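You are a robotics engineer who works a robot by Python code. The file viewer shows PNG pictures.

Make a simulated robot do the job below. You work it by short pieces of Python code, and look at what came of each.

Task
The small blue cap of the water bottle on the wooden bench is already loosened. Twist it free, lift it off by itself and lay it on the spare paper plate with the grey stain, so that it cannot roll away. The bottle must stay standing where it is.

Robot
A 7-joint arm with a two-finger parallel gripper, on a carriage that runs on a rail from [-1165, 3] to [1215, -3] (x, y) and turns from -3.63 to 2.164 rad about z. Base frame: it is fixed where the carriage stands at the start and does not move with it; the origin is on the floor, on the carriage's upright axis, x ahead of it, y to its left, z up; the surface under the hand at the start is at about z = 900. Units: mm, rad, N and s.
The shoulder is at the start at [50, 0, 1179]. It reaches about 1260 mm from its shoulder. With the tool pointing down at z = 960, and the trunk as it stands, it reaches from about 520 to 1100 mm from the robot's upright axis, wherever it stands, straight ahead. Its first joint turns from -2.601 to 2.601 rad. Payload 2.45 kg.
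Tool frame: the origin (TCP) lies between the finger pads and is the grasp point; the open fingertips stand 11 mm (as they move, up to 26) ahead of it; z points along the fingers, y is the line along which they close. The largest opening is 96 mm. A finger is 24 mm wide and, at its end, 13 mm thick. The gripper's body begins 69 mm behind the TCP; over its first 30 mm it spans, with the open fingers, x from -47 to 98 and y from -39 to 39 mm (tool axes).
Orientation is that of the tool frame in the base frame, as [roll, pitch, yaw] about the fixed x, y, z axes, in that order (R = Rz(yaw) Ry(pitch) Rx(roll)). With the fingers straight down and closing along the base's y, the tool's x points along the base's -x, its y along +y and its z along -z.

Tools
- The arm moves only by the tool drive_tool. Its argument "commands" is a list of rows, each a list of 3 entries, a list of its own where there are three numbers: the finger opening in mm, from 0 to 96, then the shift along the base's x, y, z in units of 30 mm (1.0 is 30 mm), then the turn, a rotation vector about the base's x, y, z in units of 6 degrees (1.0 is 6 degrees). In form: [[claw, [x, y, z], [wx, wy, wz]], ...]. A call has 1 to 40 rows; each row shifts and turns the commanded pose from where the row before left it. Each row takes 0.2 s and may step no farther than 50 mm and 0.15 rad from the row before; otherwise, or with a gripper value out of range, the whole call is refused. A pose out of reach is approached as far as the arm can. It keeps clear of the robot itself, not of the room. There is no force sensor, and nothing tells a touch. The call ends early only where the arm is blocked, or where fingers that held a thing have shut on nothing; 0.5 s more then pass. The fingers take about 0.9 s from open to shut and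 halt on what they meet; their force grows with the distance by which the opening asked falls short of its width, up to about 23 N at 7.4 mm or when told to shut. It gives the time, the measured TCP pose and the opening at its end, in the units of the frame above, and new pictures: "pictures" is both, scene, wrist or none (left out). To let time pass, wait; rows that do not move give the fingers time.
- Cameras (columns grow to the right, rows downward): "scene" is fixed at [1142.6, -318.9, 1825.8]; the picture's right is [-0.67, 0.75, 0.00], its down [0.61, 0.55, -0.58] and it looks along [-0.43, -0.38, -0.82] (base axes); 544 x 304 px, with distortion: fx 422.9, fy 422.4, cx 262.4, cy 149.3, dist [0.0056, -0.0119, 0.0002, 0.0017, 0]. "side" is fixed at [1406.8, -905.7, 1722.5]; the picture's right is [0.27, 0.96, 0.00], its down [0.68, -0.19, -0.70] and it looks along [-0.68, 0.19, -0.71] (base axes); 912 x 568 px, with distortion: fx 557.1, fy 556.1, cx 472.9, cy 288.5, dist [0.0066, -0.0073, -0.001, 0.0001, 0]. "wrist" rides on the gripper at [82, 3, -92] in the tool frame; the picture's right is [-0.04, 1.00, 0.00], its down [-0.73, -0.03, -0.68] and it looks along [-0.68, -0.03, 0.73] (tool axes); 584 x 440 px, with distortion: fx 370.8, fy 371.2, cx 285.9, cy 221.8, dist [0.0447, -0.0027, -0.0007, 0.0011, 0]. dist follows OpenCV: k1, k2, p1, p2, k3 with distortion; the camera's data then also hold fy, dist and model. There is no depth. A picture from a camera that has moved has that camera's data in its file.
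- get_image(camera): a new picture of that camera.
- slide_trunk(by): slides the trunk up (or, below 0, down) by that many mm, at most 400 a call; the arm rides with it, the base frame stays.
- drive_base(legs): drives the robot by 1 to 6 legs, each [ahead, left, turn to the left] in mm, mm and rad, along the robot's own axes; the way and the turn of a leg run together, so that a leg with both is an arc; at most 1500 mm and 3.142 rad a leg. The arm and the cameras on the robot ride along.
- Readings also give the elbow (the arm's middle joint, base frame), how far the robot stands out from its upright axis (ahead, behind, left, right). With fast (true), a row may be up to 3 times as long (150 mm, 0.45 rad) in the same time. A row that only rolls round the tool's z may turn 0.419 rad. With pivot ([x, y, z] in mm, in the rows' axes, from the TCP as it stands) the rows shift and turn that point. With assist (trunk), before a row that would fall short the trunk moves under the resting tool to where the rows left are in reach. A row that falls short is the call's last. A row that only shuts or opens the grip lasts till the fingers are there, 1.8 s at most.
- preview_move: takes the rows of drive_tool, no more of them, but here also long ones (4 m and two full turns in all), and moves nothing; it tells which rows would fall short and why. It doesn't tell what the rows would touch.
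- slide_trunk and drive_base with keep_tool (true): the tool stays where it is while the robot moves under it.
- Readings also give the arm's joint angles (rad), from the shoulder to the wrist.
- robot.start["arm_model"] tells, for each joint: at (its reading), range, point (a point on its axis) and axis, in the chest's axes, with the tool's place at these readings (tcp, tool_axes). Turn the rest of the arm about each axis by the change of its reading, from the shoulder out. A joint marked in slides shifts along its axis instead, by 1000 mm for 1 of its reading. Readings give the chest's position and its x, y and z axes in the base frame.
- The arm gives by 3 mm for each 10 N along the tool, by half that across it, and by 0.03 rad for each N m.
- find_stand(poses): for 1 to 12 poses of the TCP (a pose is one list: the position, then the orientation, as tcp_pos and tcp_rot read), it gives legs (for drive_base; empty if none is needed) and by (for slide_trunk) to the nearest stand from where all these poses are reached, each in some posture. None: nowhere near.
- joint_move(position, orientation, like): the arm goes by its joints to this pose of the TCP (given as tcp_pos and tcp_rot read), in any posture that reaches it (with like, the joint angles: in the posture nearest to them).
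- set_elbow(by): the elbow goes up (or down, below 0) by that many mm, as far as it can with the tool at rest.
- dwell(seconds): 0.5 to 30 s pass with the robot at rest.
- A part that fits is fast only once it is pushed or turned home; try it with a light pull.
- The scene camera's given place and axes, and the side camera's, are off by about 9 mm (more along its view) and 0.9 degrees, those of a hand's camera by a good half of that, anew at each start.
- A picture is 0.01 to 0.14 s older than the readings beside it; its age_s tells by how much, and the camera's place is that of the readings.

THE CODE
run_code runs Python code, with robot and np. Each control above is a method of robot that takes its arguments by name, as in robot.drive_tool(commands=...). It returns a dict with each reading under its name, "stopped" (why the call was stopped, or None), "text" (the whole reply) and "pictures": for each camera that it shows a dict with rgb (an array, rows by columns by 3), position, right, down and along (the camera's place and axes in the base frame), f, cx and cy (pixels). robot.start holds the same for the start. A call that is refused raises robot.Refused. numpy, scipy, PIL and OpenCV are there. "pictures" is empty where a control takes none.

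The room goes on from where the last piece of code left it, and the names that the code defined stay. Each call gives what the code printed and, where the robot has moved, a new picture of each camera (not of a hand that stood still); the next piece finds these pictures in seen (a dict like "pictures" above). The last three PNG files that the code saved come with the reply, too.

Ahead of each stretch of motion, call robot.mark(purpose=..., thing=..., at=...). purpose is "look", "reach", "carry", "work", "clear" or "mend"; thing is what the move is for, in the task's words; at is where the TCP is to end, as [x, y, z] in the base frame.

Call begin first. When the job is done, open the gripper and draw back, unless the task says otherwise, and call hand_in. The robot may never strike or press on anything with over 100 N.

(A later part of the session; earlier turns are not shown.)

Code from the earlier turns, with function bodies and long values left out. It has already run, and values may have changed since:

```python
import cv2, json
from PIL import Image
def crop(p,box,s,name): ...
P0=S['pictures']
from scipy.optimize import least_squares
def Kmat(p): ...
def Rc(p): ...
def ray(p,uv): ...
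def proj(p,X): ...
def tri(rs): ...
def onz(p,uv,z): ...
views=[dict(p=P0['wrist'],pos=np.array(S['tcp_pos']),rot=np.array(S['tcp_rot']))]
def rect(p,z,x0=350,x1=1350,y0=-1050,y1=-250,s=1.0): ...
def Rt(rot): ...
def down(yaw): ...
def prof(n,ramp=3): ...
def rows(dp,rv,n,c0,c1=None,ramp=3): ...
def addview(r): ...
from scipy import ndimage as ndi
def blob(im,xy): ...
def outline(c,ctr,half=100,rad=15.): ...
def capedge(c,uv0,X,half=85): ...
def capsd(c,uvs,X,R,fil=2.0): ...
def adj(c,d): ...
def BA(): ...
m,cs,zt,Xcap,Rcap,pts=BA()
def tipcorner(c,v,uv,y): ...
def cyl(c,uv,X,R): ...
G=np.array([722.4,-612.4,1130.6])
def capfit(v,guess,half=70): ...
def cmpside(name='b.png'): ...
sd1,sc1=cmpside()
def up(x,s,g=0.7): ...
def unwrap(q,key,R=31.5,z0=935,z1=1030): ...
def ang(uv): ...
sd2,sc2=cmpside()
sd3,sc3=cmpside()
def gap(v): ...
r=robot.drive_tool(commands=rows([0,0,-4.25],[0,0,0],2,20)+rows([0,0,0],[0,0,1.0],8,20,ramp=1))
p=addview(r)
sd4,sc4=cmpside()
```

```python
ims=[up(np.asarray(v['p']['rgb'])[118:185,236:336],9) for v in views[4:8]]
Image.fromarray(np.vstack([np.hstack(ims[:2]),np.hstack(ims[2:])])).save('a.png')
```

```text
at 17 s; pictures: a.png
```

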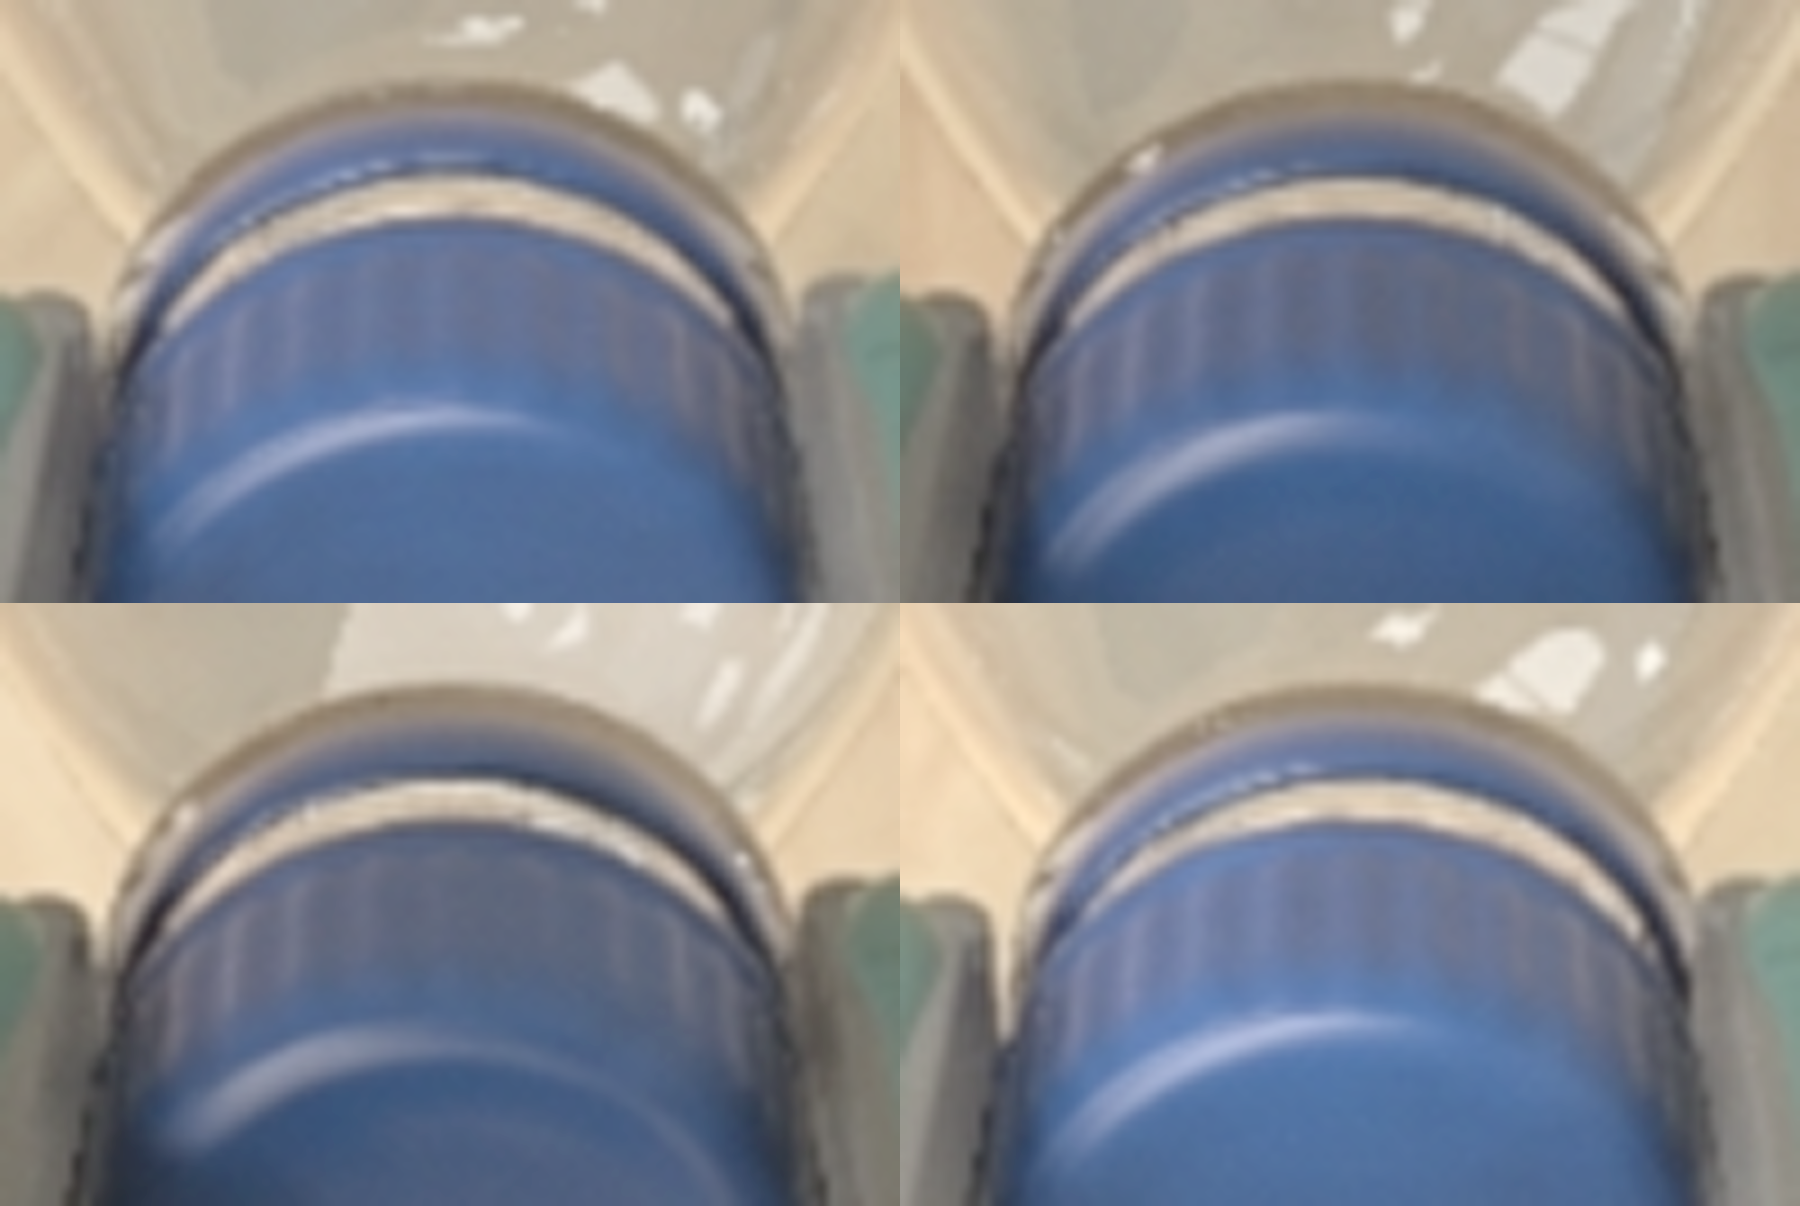

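```python
robot.mark(purpose="work",thing="blue cap of the water bottle",at=(G+[0,0,4]).tolist())
r=robot.drive_tool(commands=rows([0,0,0],[0,0,0.7],6,20,ramp=1)+rows([0,0,6.5],[0,0,0],3,20,ramp=0)); print(r['text'])
p=addview(r); crop(p,(190,0,390,290),4,'a.png')
sd5,sc5=cmpside()
Image.fromarray(np.vstack([unwrap(q,'sd') for q in (P0['side'],sd4,sd5)])).save('c.png')
for v in views[-2:]: print([(float(a),b) for a,b in gap(v)])
```

```text
time_s: 19.1
tcp_pos: [722.4, -612.5, 1133.1]
tcp_rot: [3.141, -0.006, 1.142]
width: 31.3
joint angles: [0.915, 1.789, 0.166, 0.166, 0.003, -1.791, 1.086]
elbow: [663.3, -541.5, 1329.4]
joints allow a turn about the tool's z of: [1.92, -4.014]
trunk travel left (down, up): [-684.0, 26.0]
robot x, y, heading: [202.7, 3.5, -0.002]
stands out: [1223.0, 1577.0, 290.0, 665.0]
chest position: [202.2, -0.1, 1178.3]
chest axes: [[1.0, -0.0014, -0.0001], [0.0014, 1.0, 0.0], [0.0001, 0.0, 1.0]]
[(126.55, -33), (131.45, -17), (137.5, 78), (141.55, -76), (163.1, 25), (165.15, -21), (222.7, 73)]
[(118.7, 15), (121.0, -26), (126.55, -18), (132.6, 62), (135.55, 32), (138.3, -77), (139.85, 24), (141.55, -48), (163.15, 27), (165.1, -34), (222.65, 62)]
at 19 s; pictures: scene, wrist, side, a.png, b.png, c.png
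```

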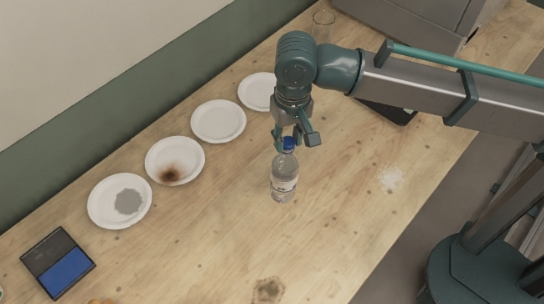

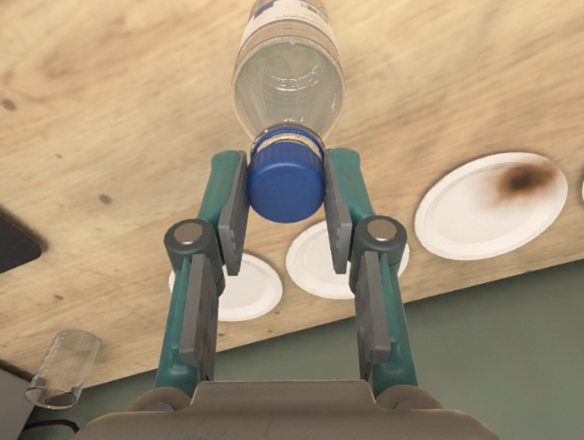

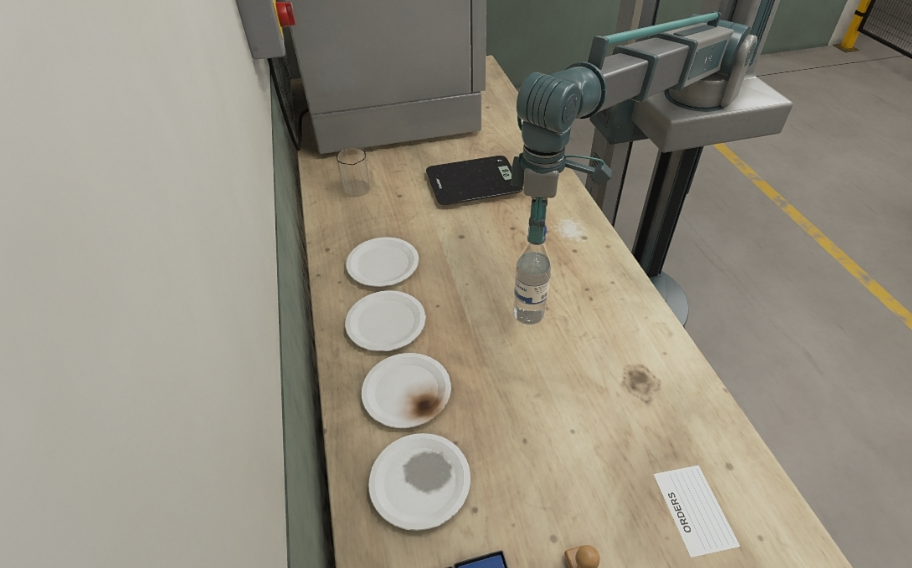

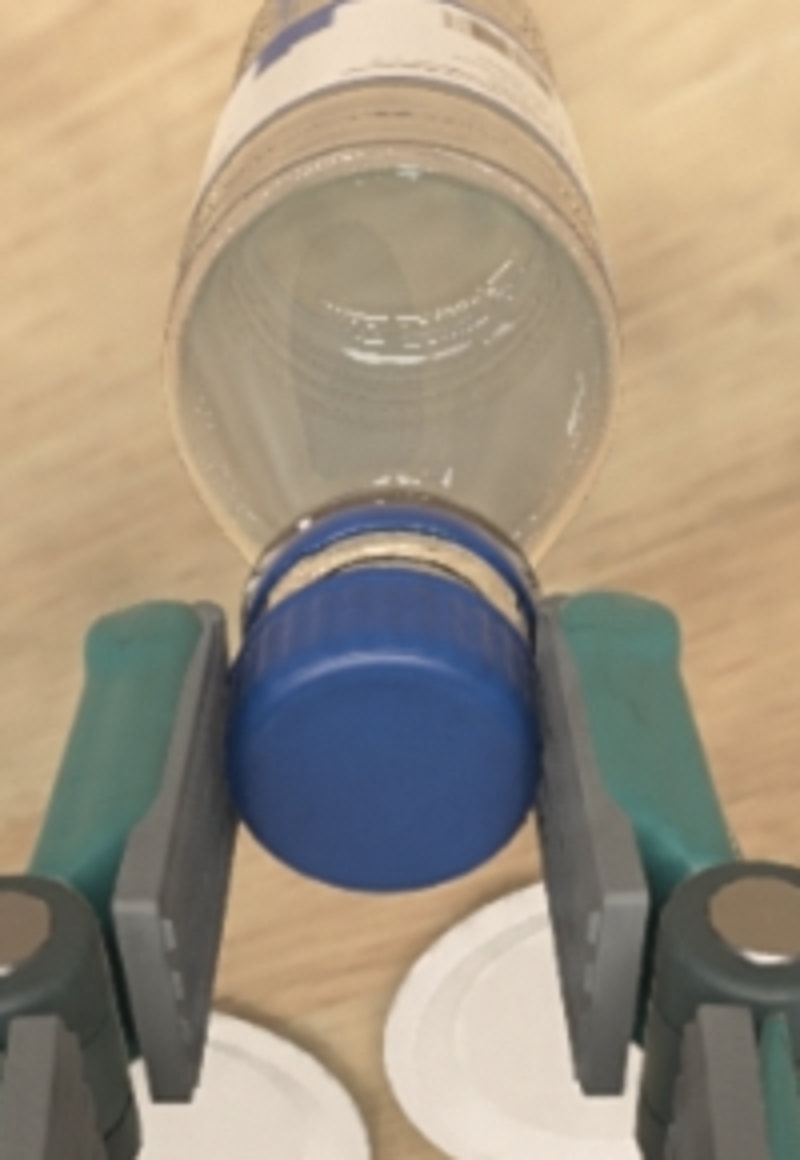

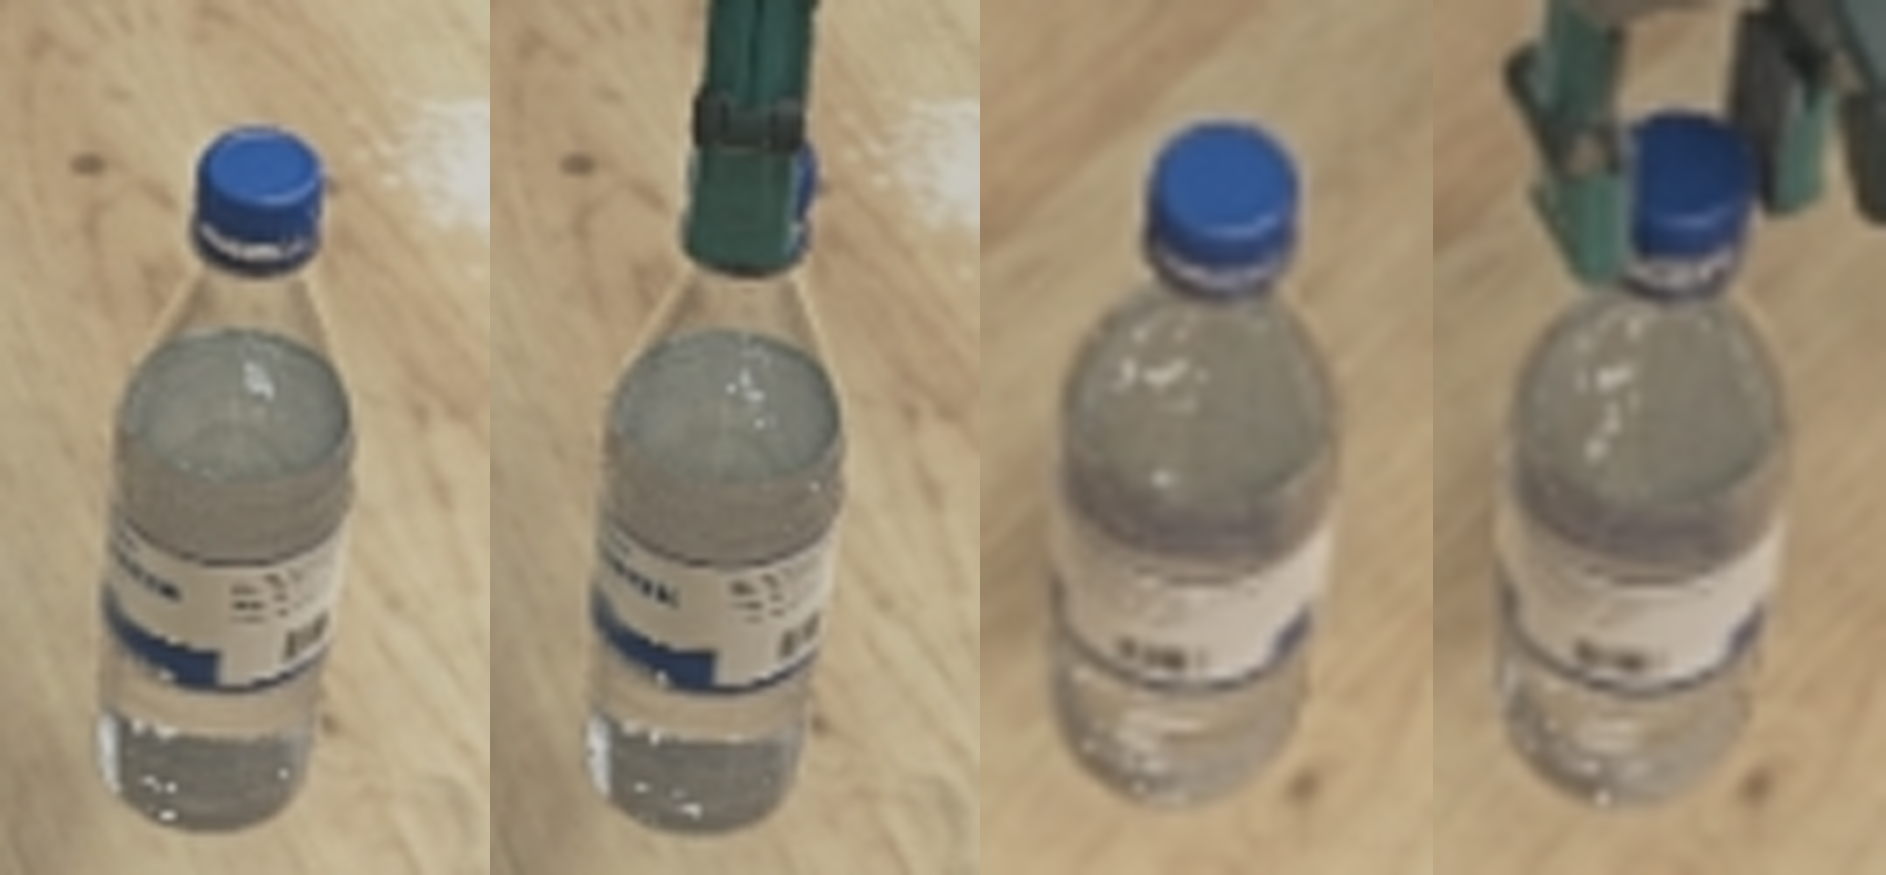

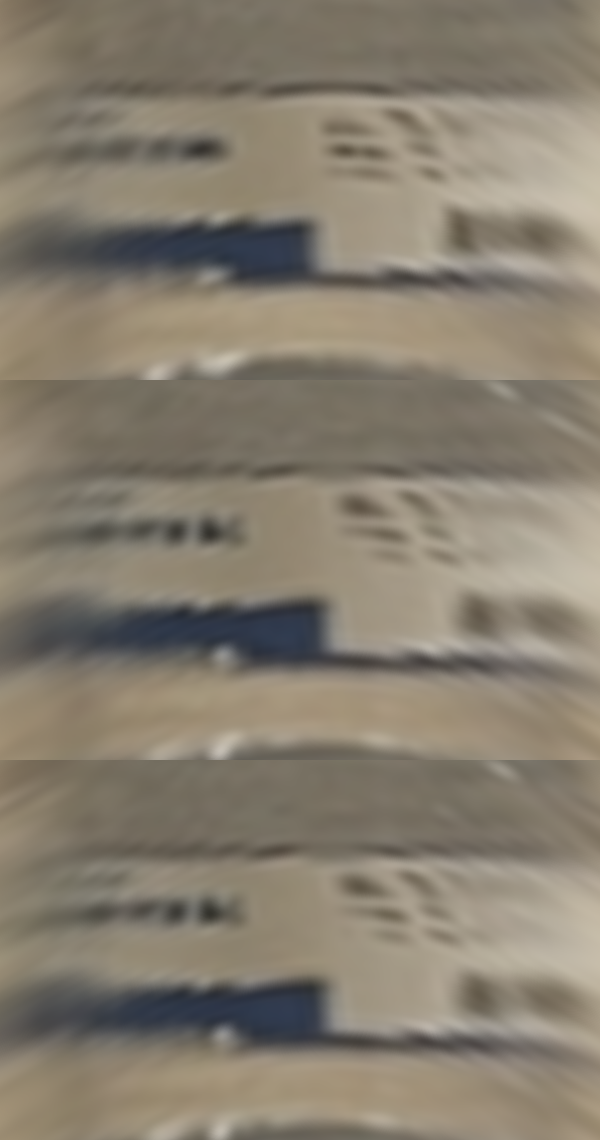

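```python
robot.mark(purpose="carry",thing="blue cap",at=(G+[0,0,42]).tolist())
r=robot.drive_tool(commands=[[20,[0,0,d/30],[0,0,0]] for d in (3,5,8,10,8,4)]); print(r['text'])
p=addview(r); crop(p,(190,0,390,290),4,'a.png')
sd6,sc6=cmpside()
print(robot.find_stand(poses=[[1010,-891,929,np.pi,0,1.14],[1010,-891,1000,np.pi,0,1.14]])['text'])
```

```text
time_s: 20.8
tcp_pos: [722.5, -612.0, 1171.6]
tcp_rot: [3.141, -0.006, 1.142]
width: 31.3
joint angles: [0.915, 1.834, 0.171, 0.171, 0.003, -1.838, 1.086]
elbow: [663.0, -536.2, 1363.9]
joints allow a turn about the tool's z of: [1.92, -4.014]
trunk travel left (down, up): [-684.0, 26.0]
robot x, y, heading: [202.7, 3.5, -0.002]
stands out: [1223.0, 1577.0, 290.0, 665.0]
chest position: [202.1, -0.0, 1178.3]
chest axes: [[1.0, -0.0014, 0.0], [0.0014, 1.0, 0.0], [0.0, 0.0, 1.0]]
legs: [[675.9, -1.1, 0.0]]
by: 0.0
at 21 s; pictures: scene, wrist, side, a.png, b.png
```

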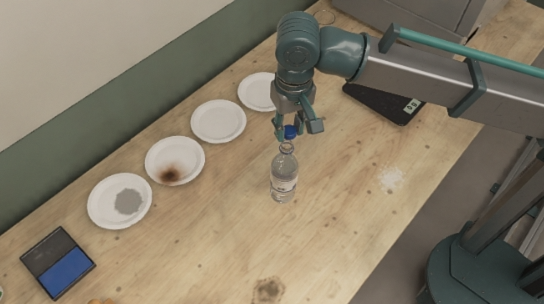

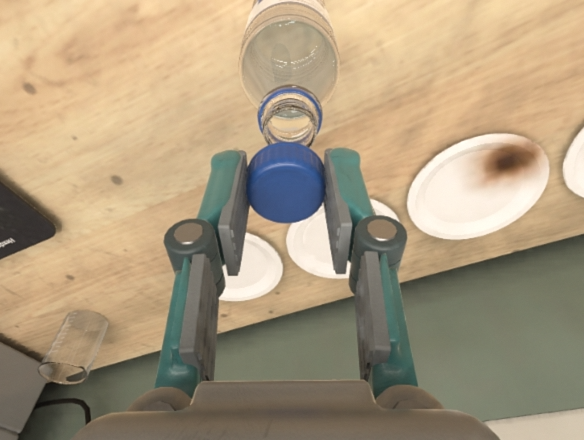

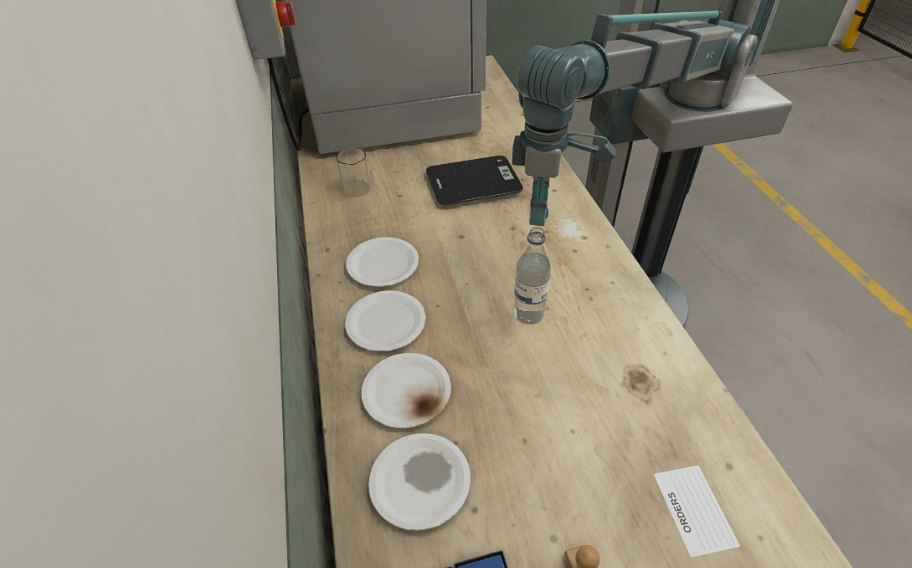

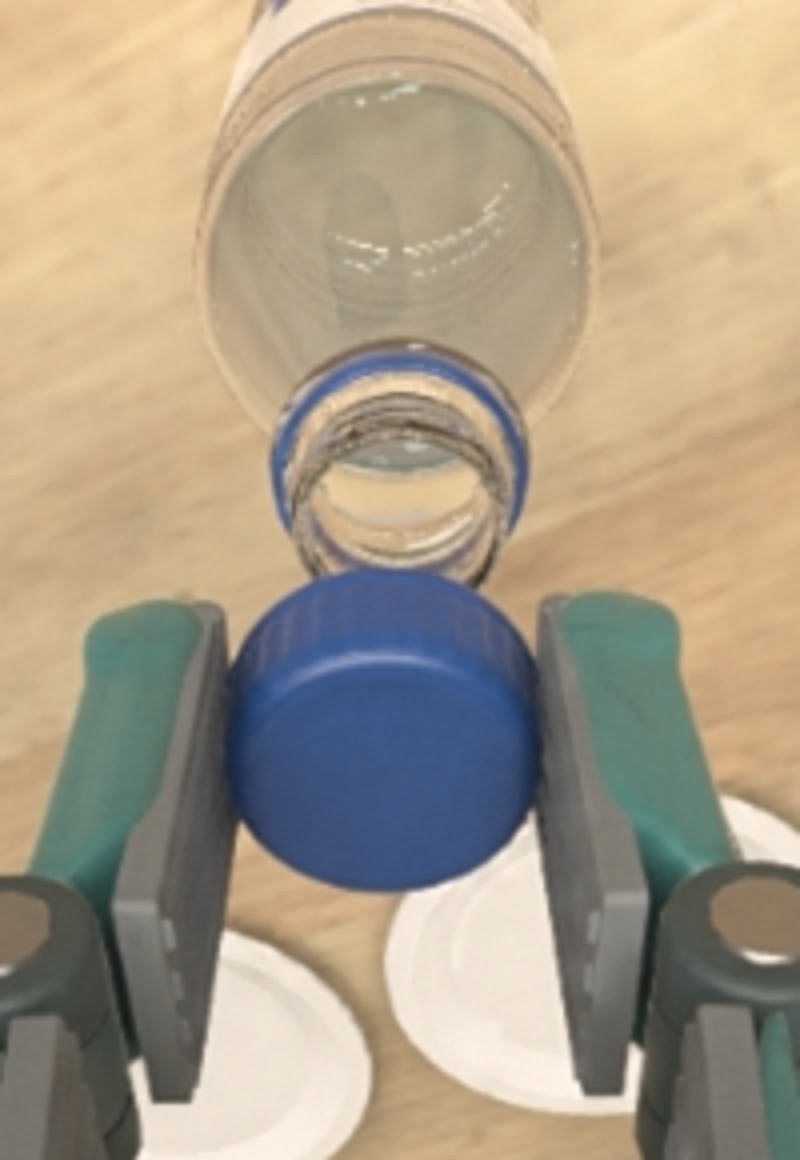

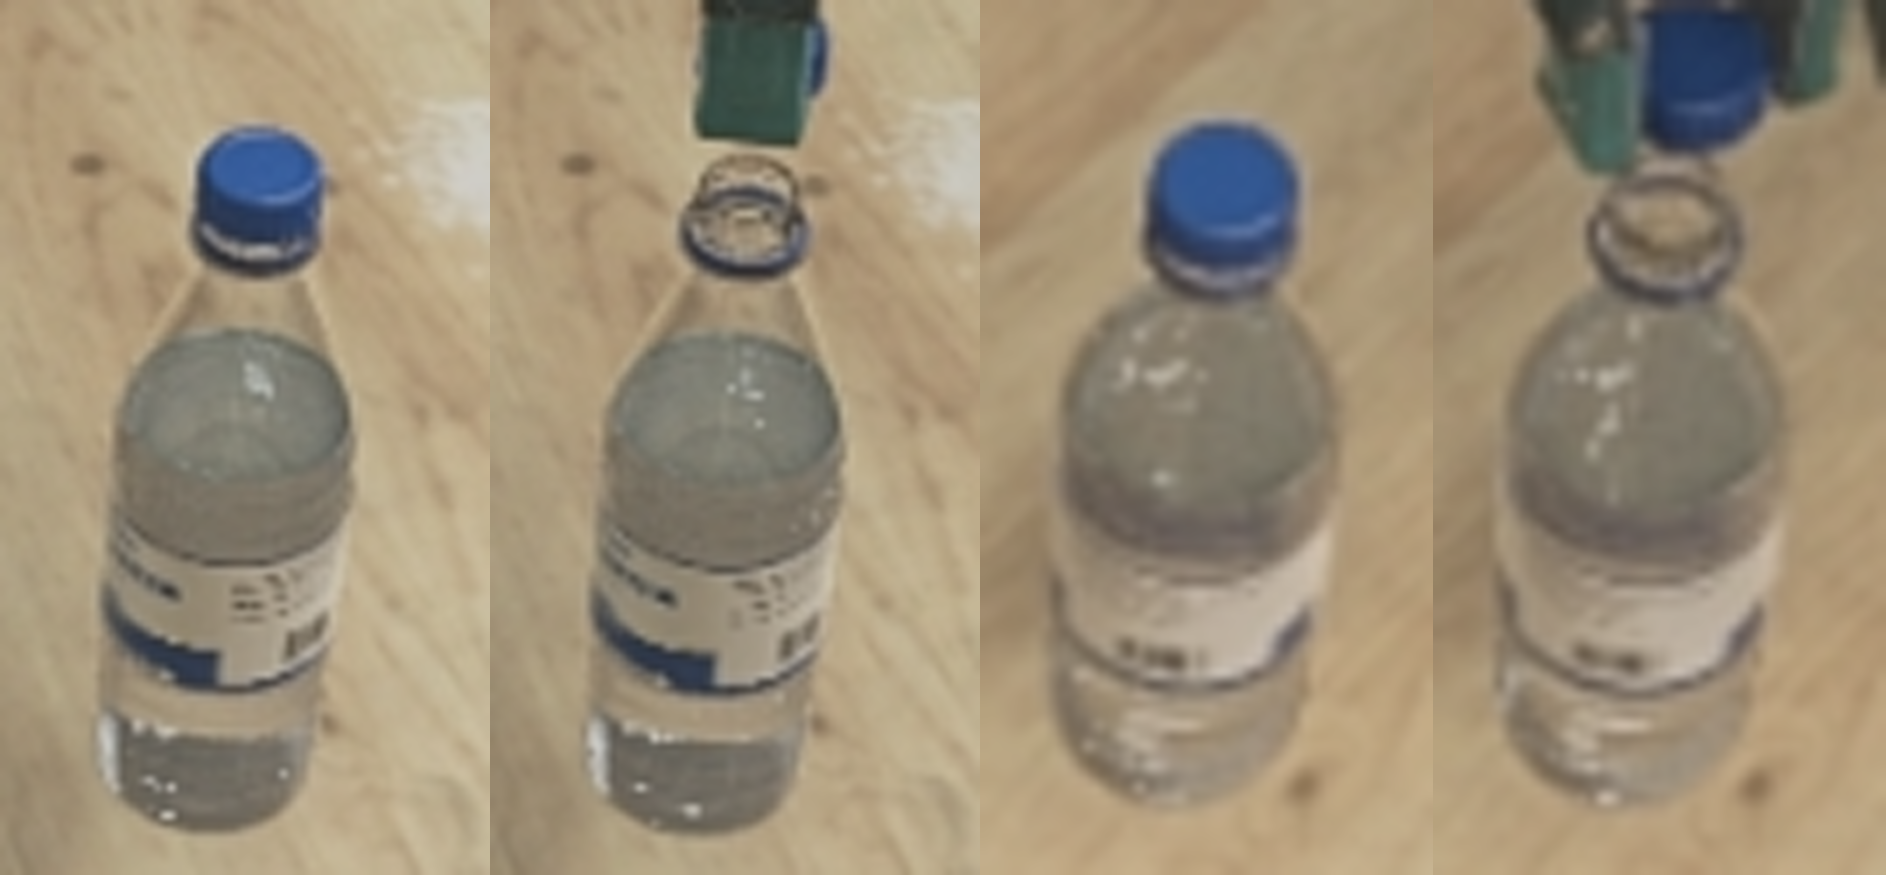

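```python
PL=np.array([1010,-891.5])
for d in (288,340,400):
    dp=np.r_[PL-[d,0],929]-r['tcp_pos']
    sh=np.array([252+d,0]); u=(PL-sh)/np.linalg.norm(PL-sh); b=Xcap[:2]-sh
    print(d,round(np.linalg.norm(PL-sh)),'arm axis to bottle',round(abs(u[0]*b[1]-u[1]*b[0])),robot.preview_move(commands=rows(dp+[0,0,40],[0,0,0],12,20)+rows([0,0,-40],[0,0,0],3,20))['text'])
```

```text
288 1008 arm axis to bottle 124 every row is in reach
340 985 arm axis to bottle 142 every row is in reach
400 961 arm axis to bottle 163 every row is in reach
at 21 s; pictures: scene, wrist, side
```

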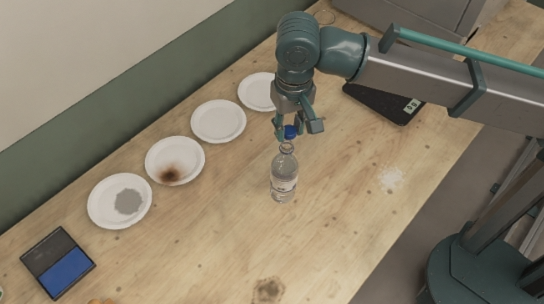

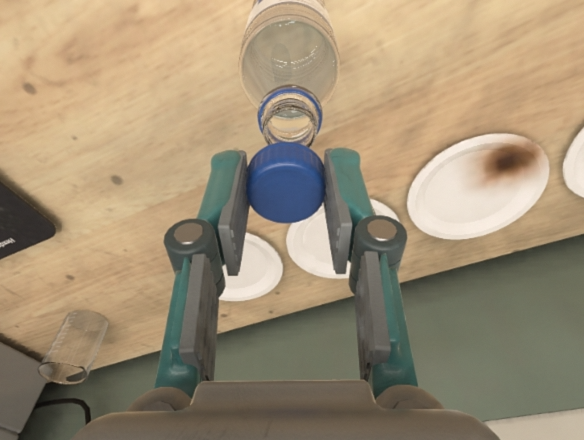

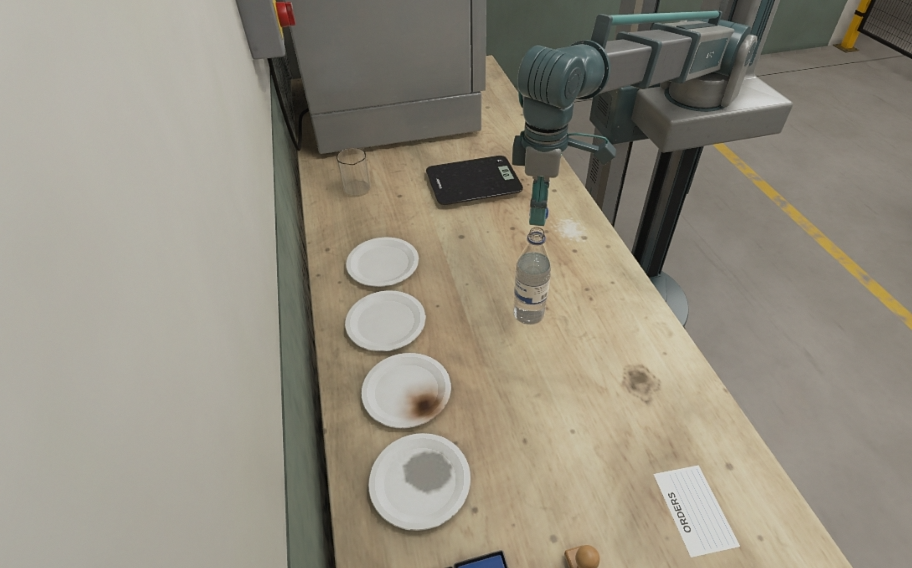

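```python
robot.mark(purpose="carry",thing="blue cap to the paper plate with the grey stain",at=[1010,-891.5,965])
r=robot.drive_base(legs=[[340,0,0]]); print(r['text'])
assert r['stopped'] is None and r['width']>28
addview(r)
dp=np.r_[PL,965]-r['tcp_pos']; n=14; s=np.r_[0,np.cumsum(prof(n,3))]
c1=np.array([dp[0],dp[1],dp[2]*0.55])
path=2*(s*(1-s))[:,None]*c1+(s*s)[:,None]*dp
cmd=[[20,(d/30).tolist(),[0,0,0]] for d in np.diff(path,axis=0)]
print(np.linalg.norm(np.diff(path,axis=0),axis=1).round())
pv=robot.preview_move(commands=cmd)['text']; print(pv); assert 'every row' in pv
r=robot.drive_tool(commands=cmd); print(r['text'])
p=addview(r); crop(p,(0,0,584,440),2,'a.png')
```

```text
time_s: 23.4
tcp_pos: [1055.7, -616.5, 1172.5]
tcp_rot: [3.142, 0.001, 1.14]
width: 31.3
joint angles: [0.913, 1.834, 0.169, 0.169, -0.002, -1.834, 1.086]
elbow: [995.8, -538.3, 1361.9]
trunk travel left (down, up): [-684.0, 26.0]
robot x, y, heading: [539.5, -3.5, -0.008]
stands out: [888.0, 1913.0, 290.0, 664.0]
chest position: [536.8, -2.0, 1179.3]
chest axes: [[1.0, -0.0046, 0.0], [0.0046, 1.0, 0.0002], [0.0, -0.0002, 1.0]]
[14. 26. 37. 46. 42. 38. 34. 30. 26. 23. 20. 14.  9.  4.]
every row is in reach
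time_s: 26.7
tcp_pos: [1010.9, -891.6, 963.2]
tcp_rot: [3.142, 0.001, 1.14]
width: 31.3
joint angles: [1.122, 1.571, 0.262, 0.262, -0.002, -1.571, 0.876]
elbow: [966.5, -802.5, 1181.5]
joints allow a turn about the tool's z of: [2.094, -3.84]
trunk travel left (down, up): [-684.0, 26.0]
robot x, y, heading: [539.9, -3.5, -0.008]
stands out: [887.0, 1913.0, 290.0, 937.0]
chest position: [537.2, -1.7, 1179.3]
chest axes: [[1.0, -0.0046, 0.0], [0.0046, 1.0, 0.0], [0.0, 0.0, 1.0]]
at 27 s; pictures: scene, wrist, side, a.png
```

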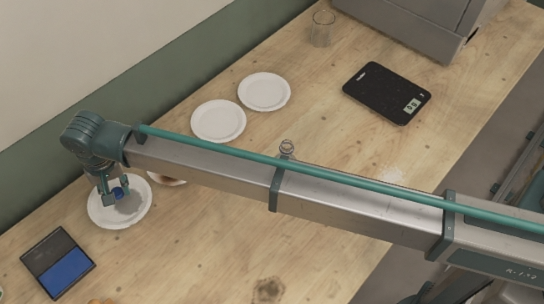

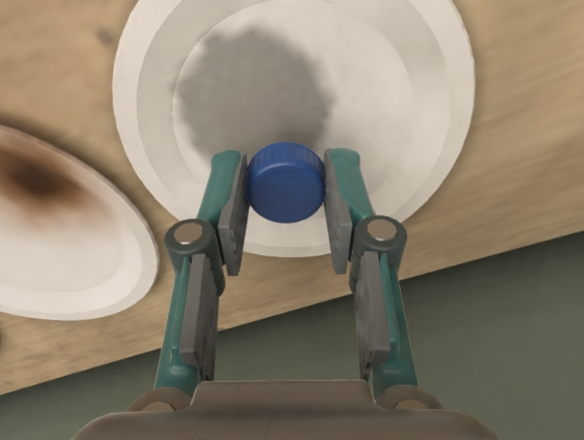

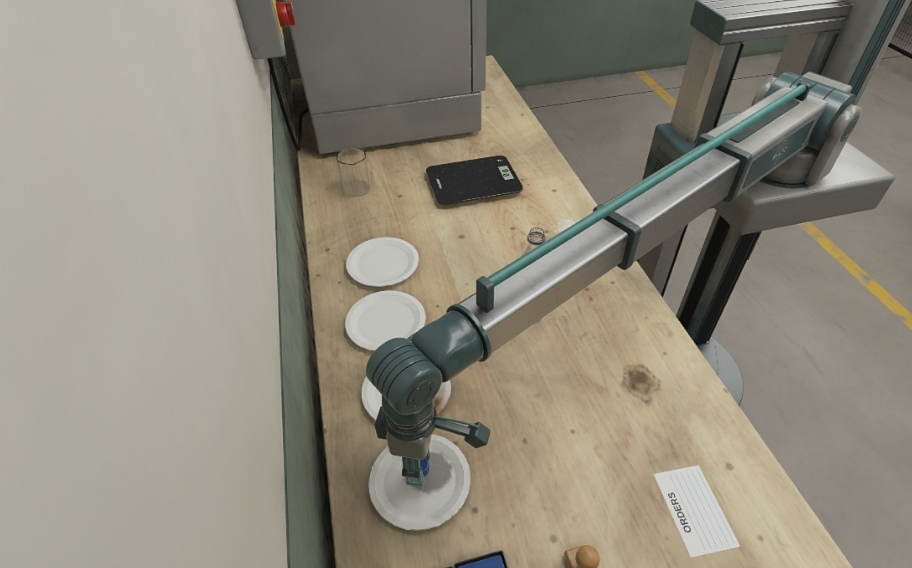

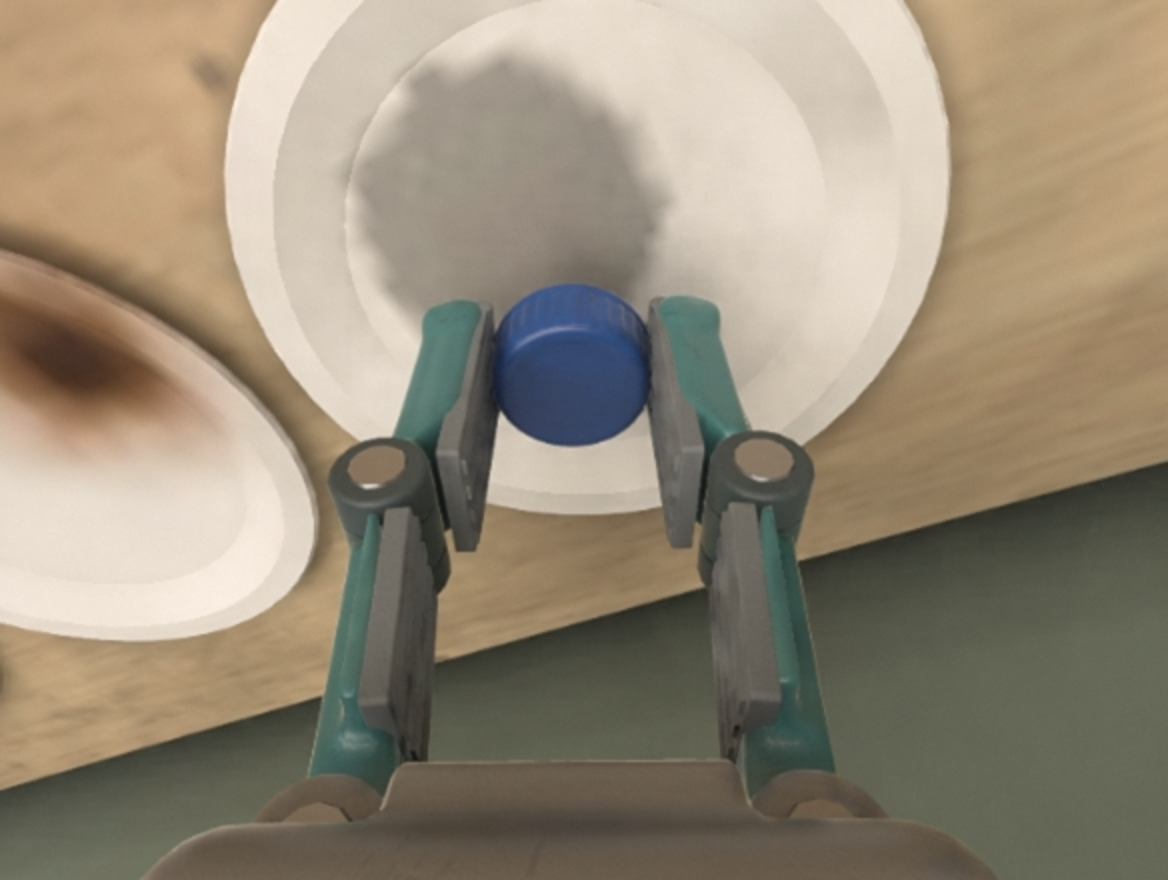

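```python
cA=adj(views[-1]['p'],m); cB=adj(views[-2]['p'],m)
def circ(c,uvs,z):
    Pq=np.array([onz(c,u,z)[:2] for u in uvs]); s=least_squares(lambda x:np.hypot(*(Pq-x[:2]).T)-x[2],[1010,-891,60]); return s.x.round(1),np.abs(s.fun).max().round(1)
rim=np.array([(277,0),(225,180),(260,325),(340,425),(580,514),(850,400),(935,255),(950,160),(905,0)])/2-.5
flo=np.array([(346,220),(380,100),(470,25),(700,22),(800,110),(828,210),(385,315)])/2-.5
for z in (909,912,915): print('rim',z,circ(cA,rim,z))
for z in (897,900,903): print('floor',z,circ(cA,flo,z))
ims=[[rect(c,z,920,1100,-980,-800,.4) for c in (cs['sd'],cs['w1'],cB,cA)] for z in (900,912)]
Image.fromarray(np.vstack([np.hstack(i) for i in ims])).save('a.png')
# rim radius as a function of height, per view
def rimfit(c,z):
    im=rect(c,z,910,1110,-990,-790,.25).astype(float); sat=im[...,2]; pts=[]
    for a in np.radians(np.arange(0,360,4)):
        t=np.arange(72,84,.1); x=1010+t*np.cos(a); y=-891.5+t*np.sin(a)
        d=ndi.gaussian_filter1d(ndi.map_coordinates(sat,[(-790-y)/.25,(x-910)/.25],order=1),6,order=1); i=d.argmin()
        if d[i]<-.8: pts.append((x[i],y[i]))
    Pq=np.array(pts); s=least_squares(lambda x:np.hypot(*(Pq-x[:2]).T)-x[2],[1010,-891,78],loss='cauchy',f_scale=.4); return s.x.round(2)
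for z in (910,912,914): print(z,[rimfit(c,z) for c in (cs['sc'],cs['sd'],cs['w1'],cB,cA)])
```

```text
rim 909 (array([1012.2, -892.7,   77. ]), np.float64(0.5))
rim 912 (array([1013. , -891.1,   75.4]), np.float64(0.5))
rim 915 (array([1013.7, -889.6,   73.9]), np.float64(0.5))
floor 897 (array([1012.8, -893.6,   54.7]), np.float64(1.5))
floor 900 (array([1013.5, -892.1,   53.7]), np.float64(1.5))
floor 903 (array([1014.1, -890.6,   52.7]), np.float64(1.5))
910 [array([1008.99, -891.82,   78.1 ]), array([1009.55, -892.18,   77.82]), array([1008.72, -891.24,   78.37]), array([1011.77, -891.78,   77.92]), array([1012.5 , -892.79,   76.67])]
912 [array([1009.32, -890.57,   77.93]), array([1010.53, -892.25,   77.62]), array([1007.16, -889.74,   78.01]), array([1012.22, -889.95,   77.58]), array([1012.91, -891.73,   75.66])]
914 [array([1009.55, -889.36,   77.76]), array([1011.49, -892.32,   77.42]), array([1006.11, -888.31,   77.84]), array([1012.67, -888.18,   77.18]), array([1013.13, -890.85,   74.75])]
at 27 s; pictures: a.png
```

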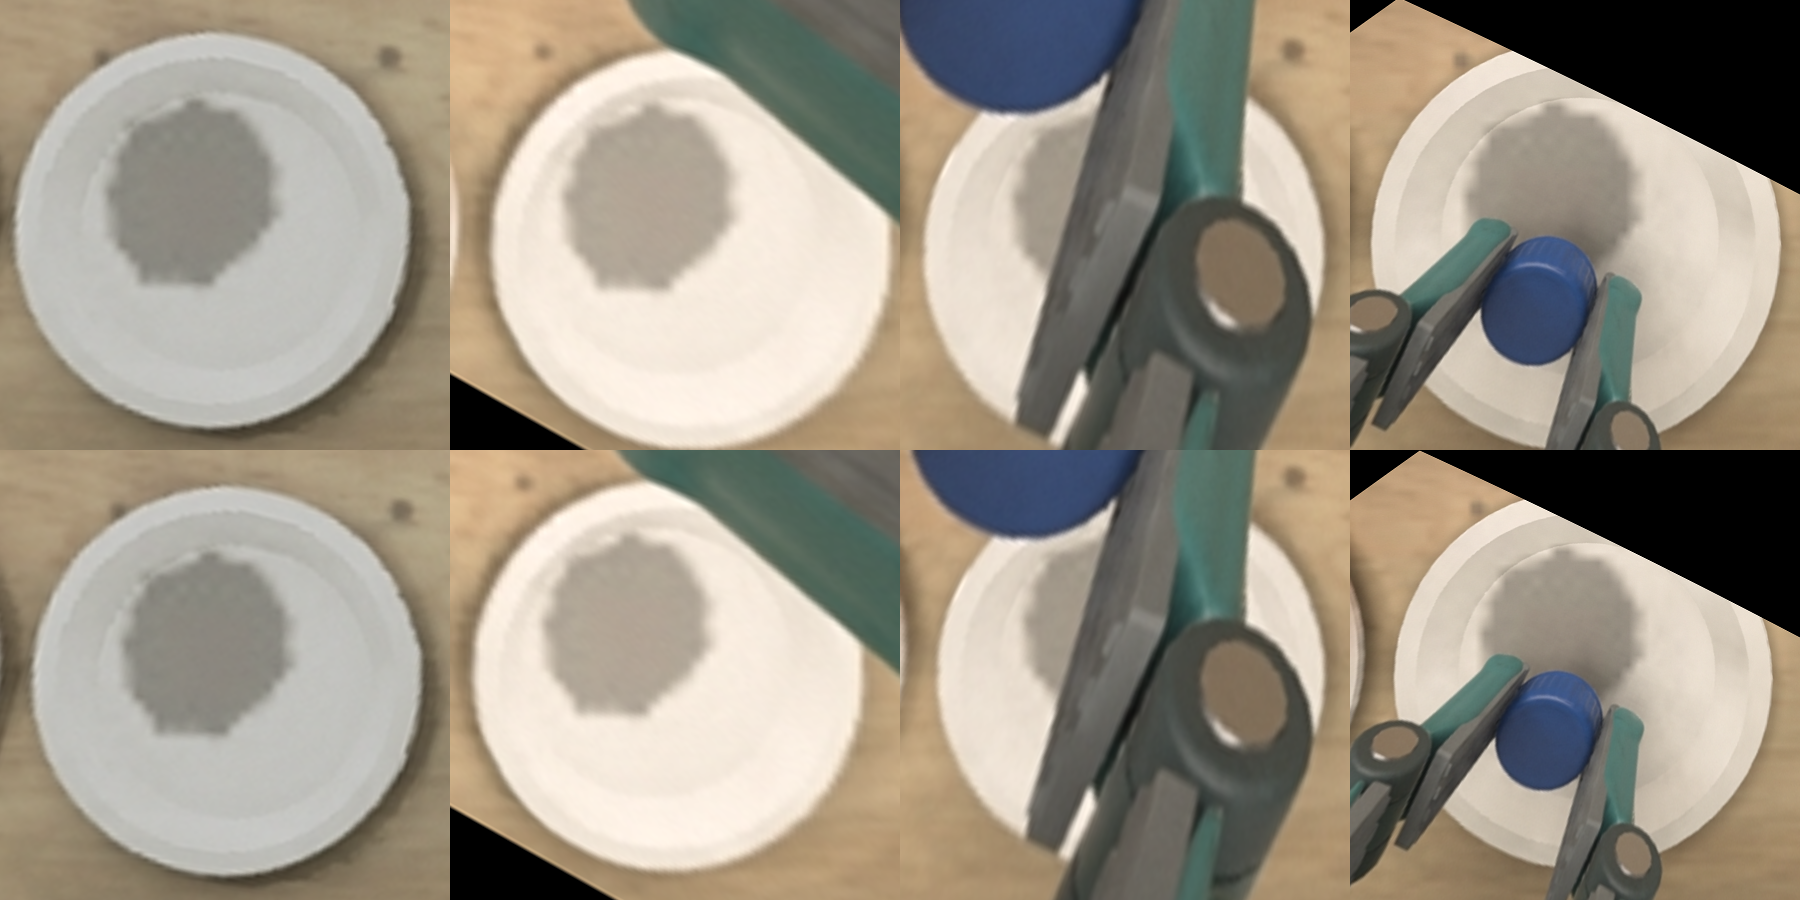

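```python
print(Rt(r['tcp_rot']).inv().apply(p['position']-r['tcp_pos']))
robot.mark(purpose="carry",thing="blue cap to the paper plate with the grey stain",at=[1011,-891.5,925.5])
r=robot.drive_tool(commands=[[20,[0,0,-d/30],[0,0,0]] for d in (7,11,9,6,3,2)]); print(r['text'])
p=addview(r); crop(p,(170,90,400,290),5,'a.png')
cC=adj(p,m)
for z in (907,909,911): print(z,[rimfit(c,z) for c in (cA,cC)])
print([(float(a),b) for a,b in gap(views[-1])])
crop(robot.get_image(camera='side')['pictures']['side'],(360,420,480,540),7,'b.png')
```

```text
[ 80.02225377   2.10335741 -91.38093231]
time_s: 28.1
tcp_pos: [1010.0, -890.0, 931.7]
tcp_rot: [3.142, 0.001, 1.14]
width: 31.3
joint angles: [1.122, 1.538, 0.262, 0.262, -0.002, -1.538, 0.878]
elbow: [966.5, -798.7, 1150.5]
joints allow a turn about the tool's z of: [2.094, -3.84]
trunk travel left (down, up): [-684.0, 26.0]
robot x, y, heading: [539.9, -3.5, -0.008]
stands out: [887.0, 1913.0, 291.0, 936.0]
chest position: [537.5, -0.6, 1179.9]
chest axes: [[1.0, -0.0046, 0.0003], [0.0046, 1.0, -0.0006], [-0.0003, 0.0006, 1.0]]
907 [array([1011.78, -894.36,   78.22]), array([1012.9 , -895.33,   78.97])]
909 [array([1012.26, -893.31,   77.19]), array([1013.59, -894.14,   77.71])]
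911 [array([1012.72, -892.26,   76.15]), array([1014.04, -892.68,   76.54])]
[(141.55, -14), (161.45, 13), (163.15, 15), (164.85, -28), (222.7, 52)]
at 28 s; pictures: scene, wrist, side, a.png, b.png
```

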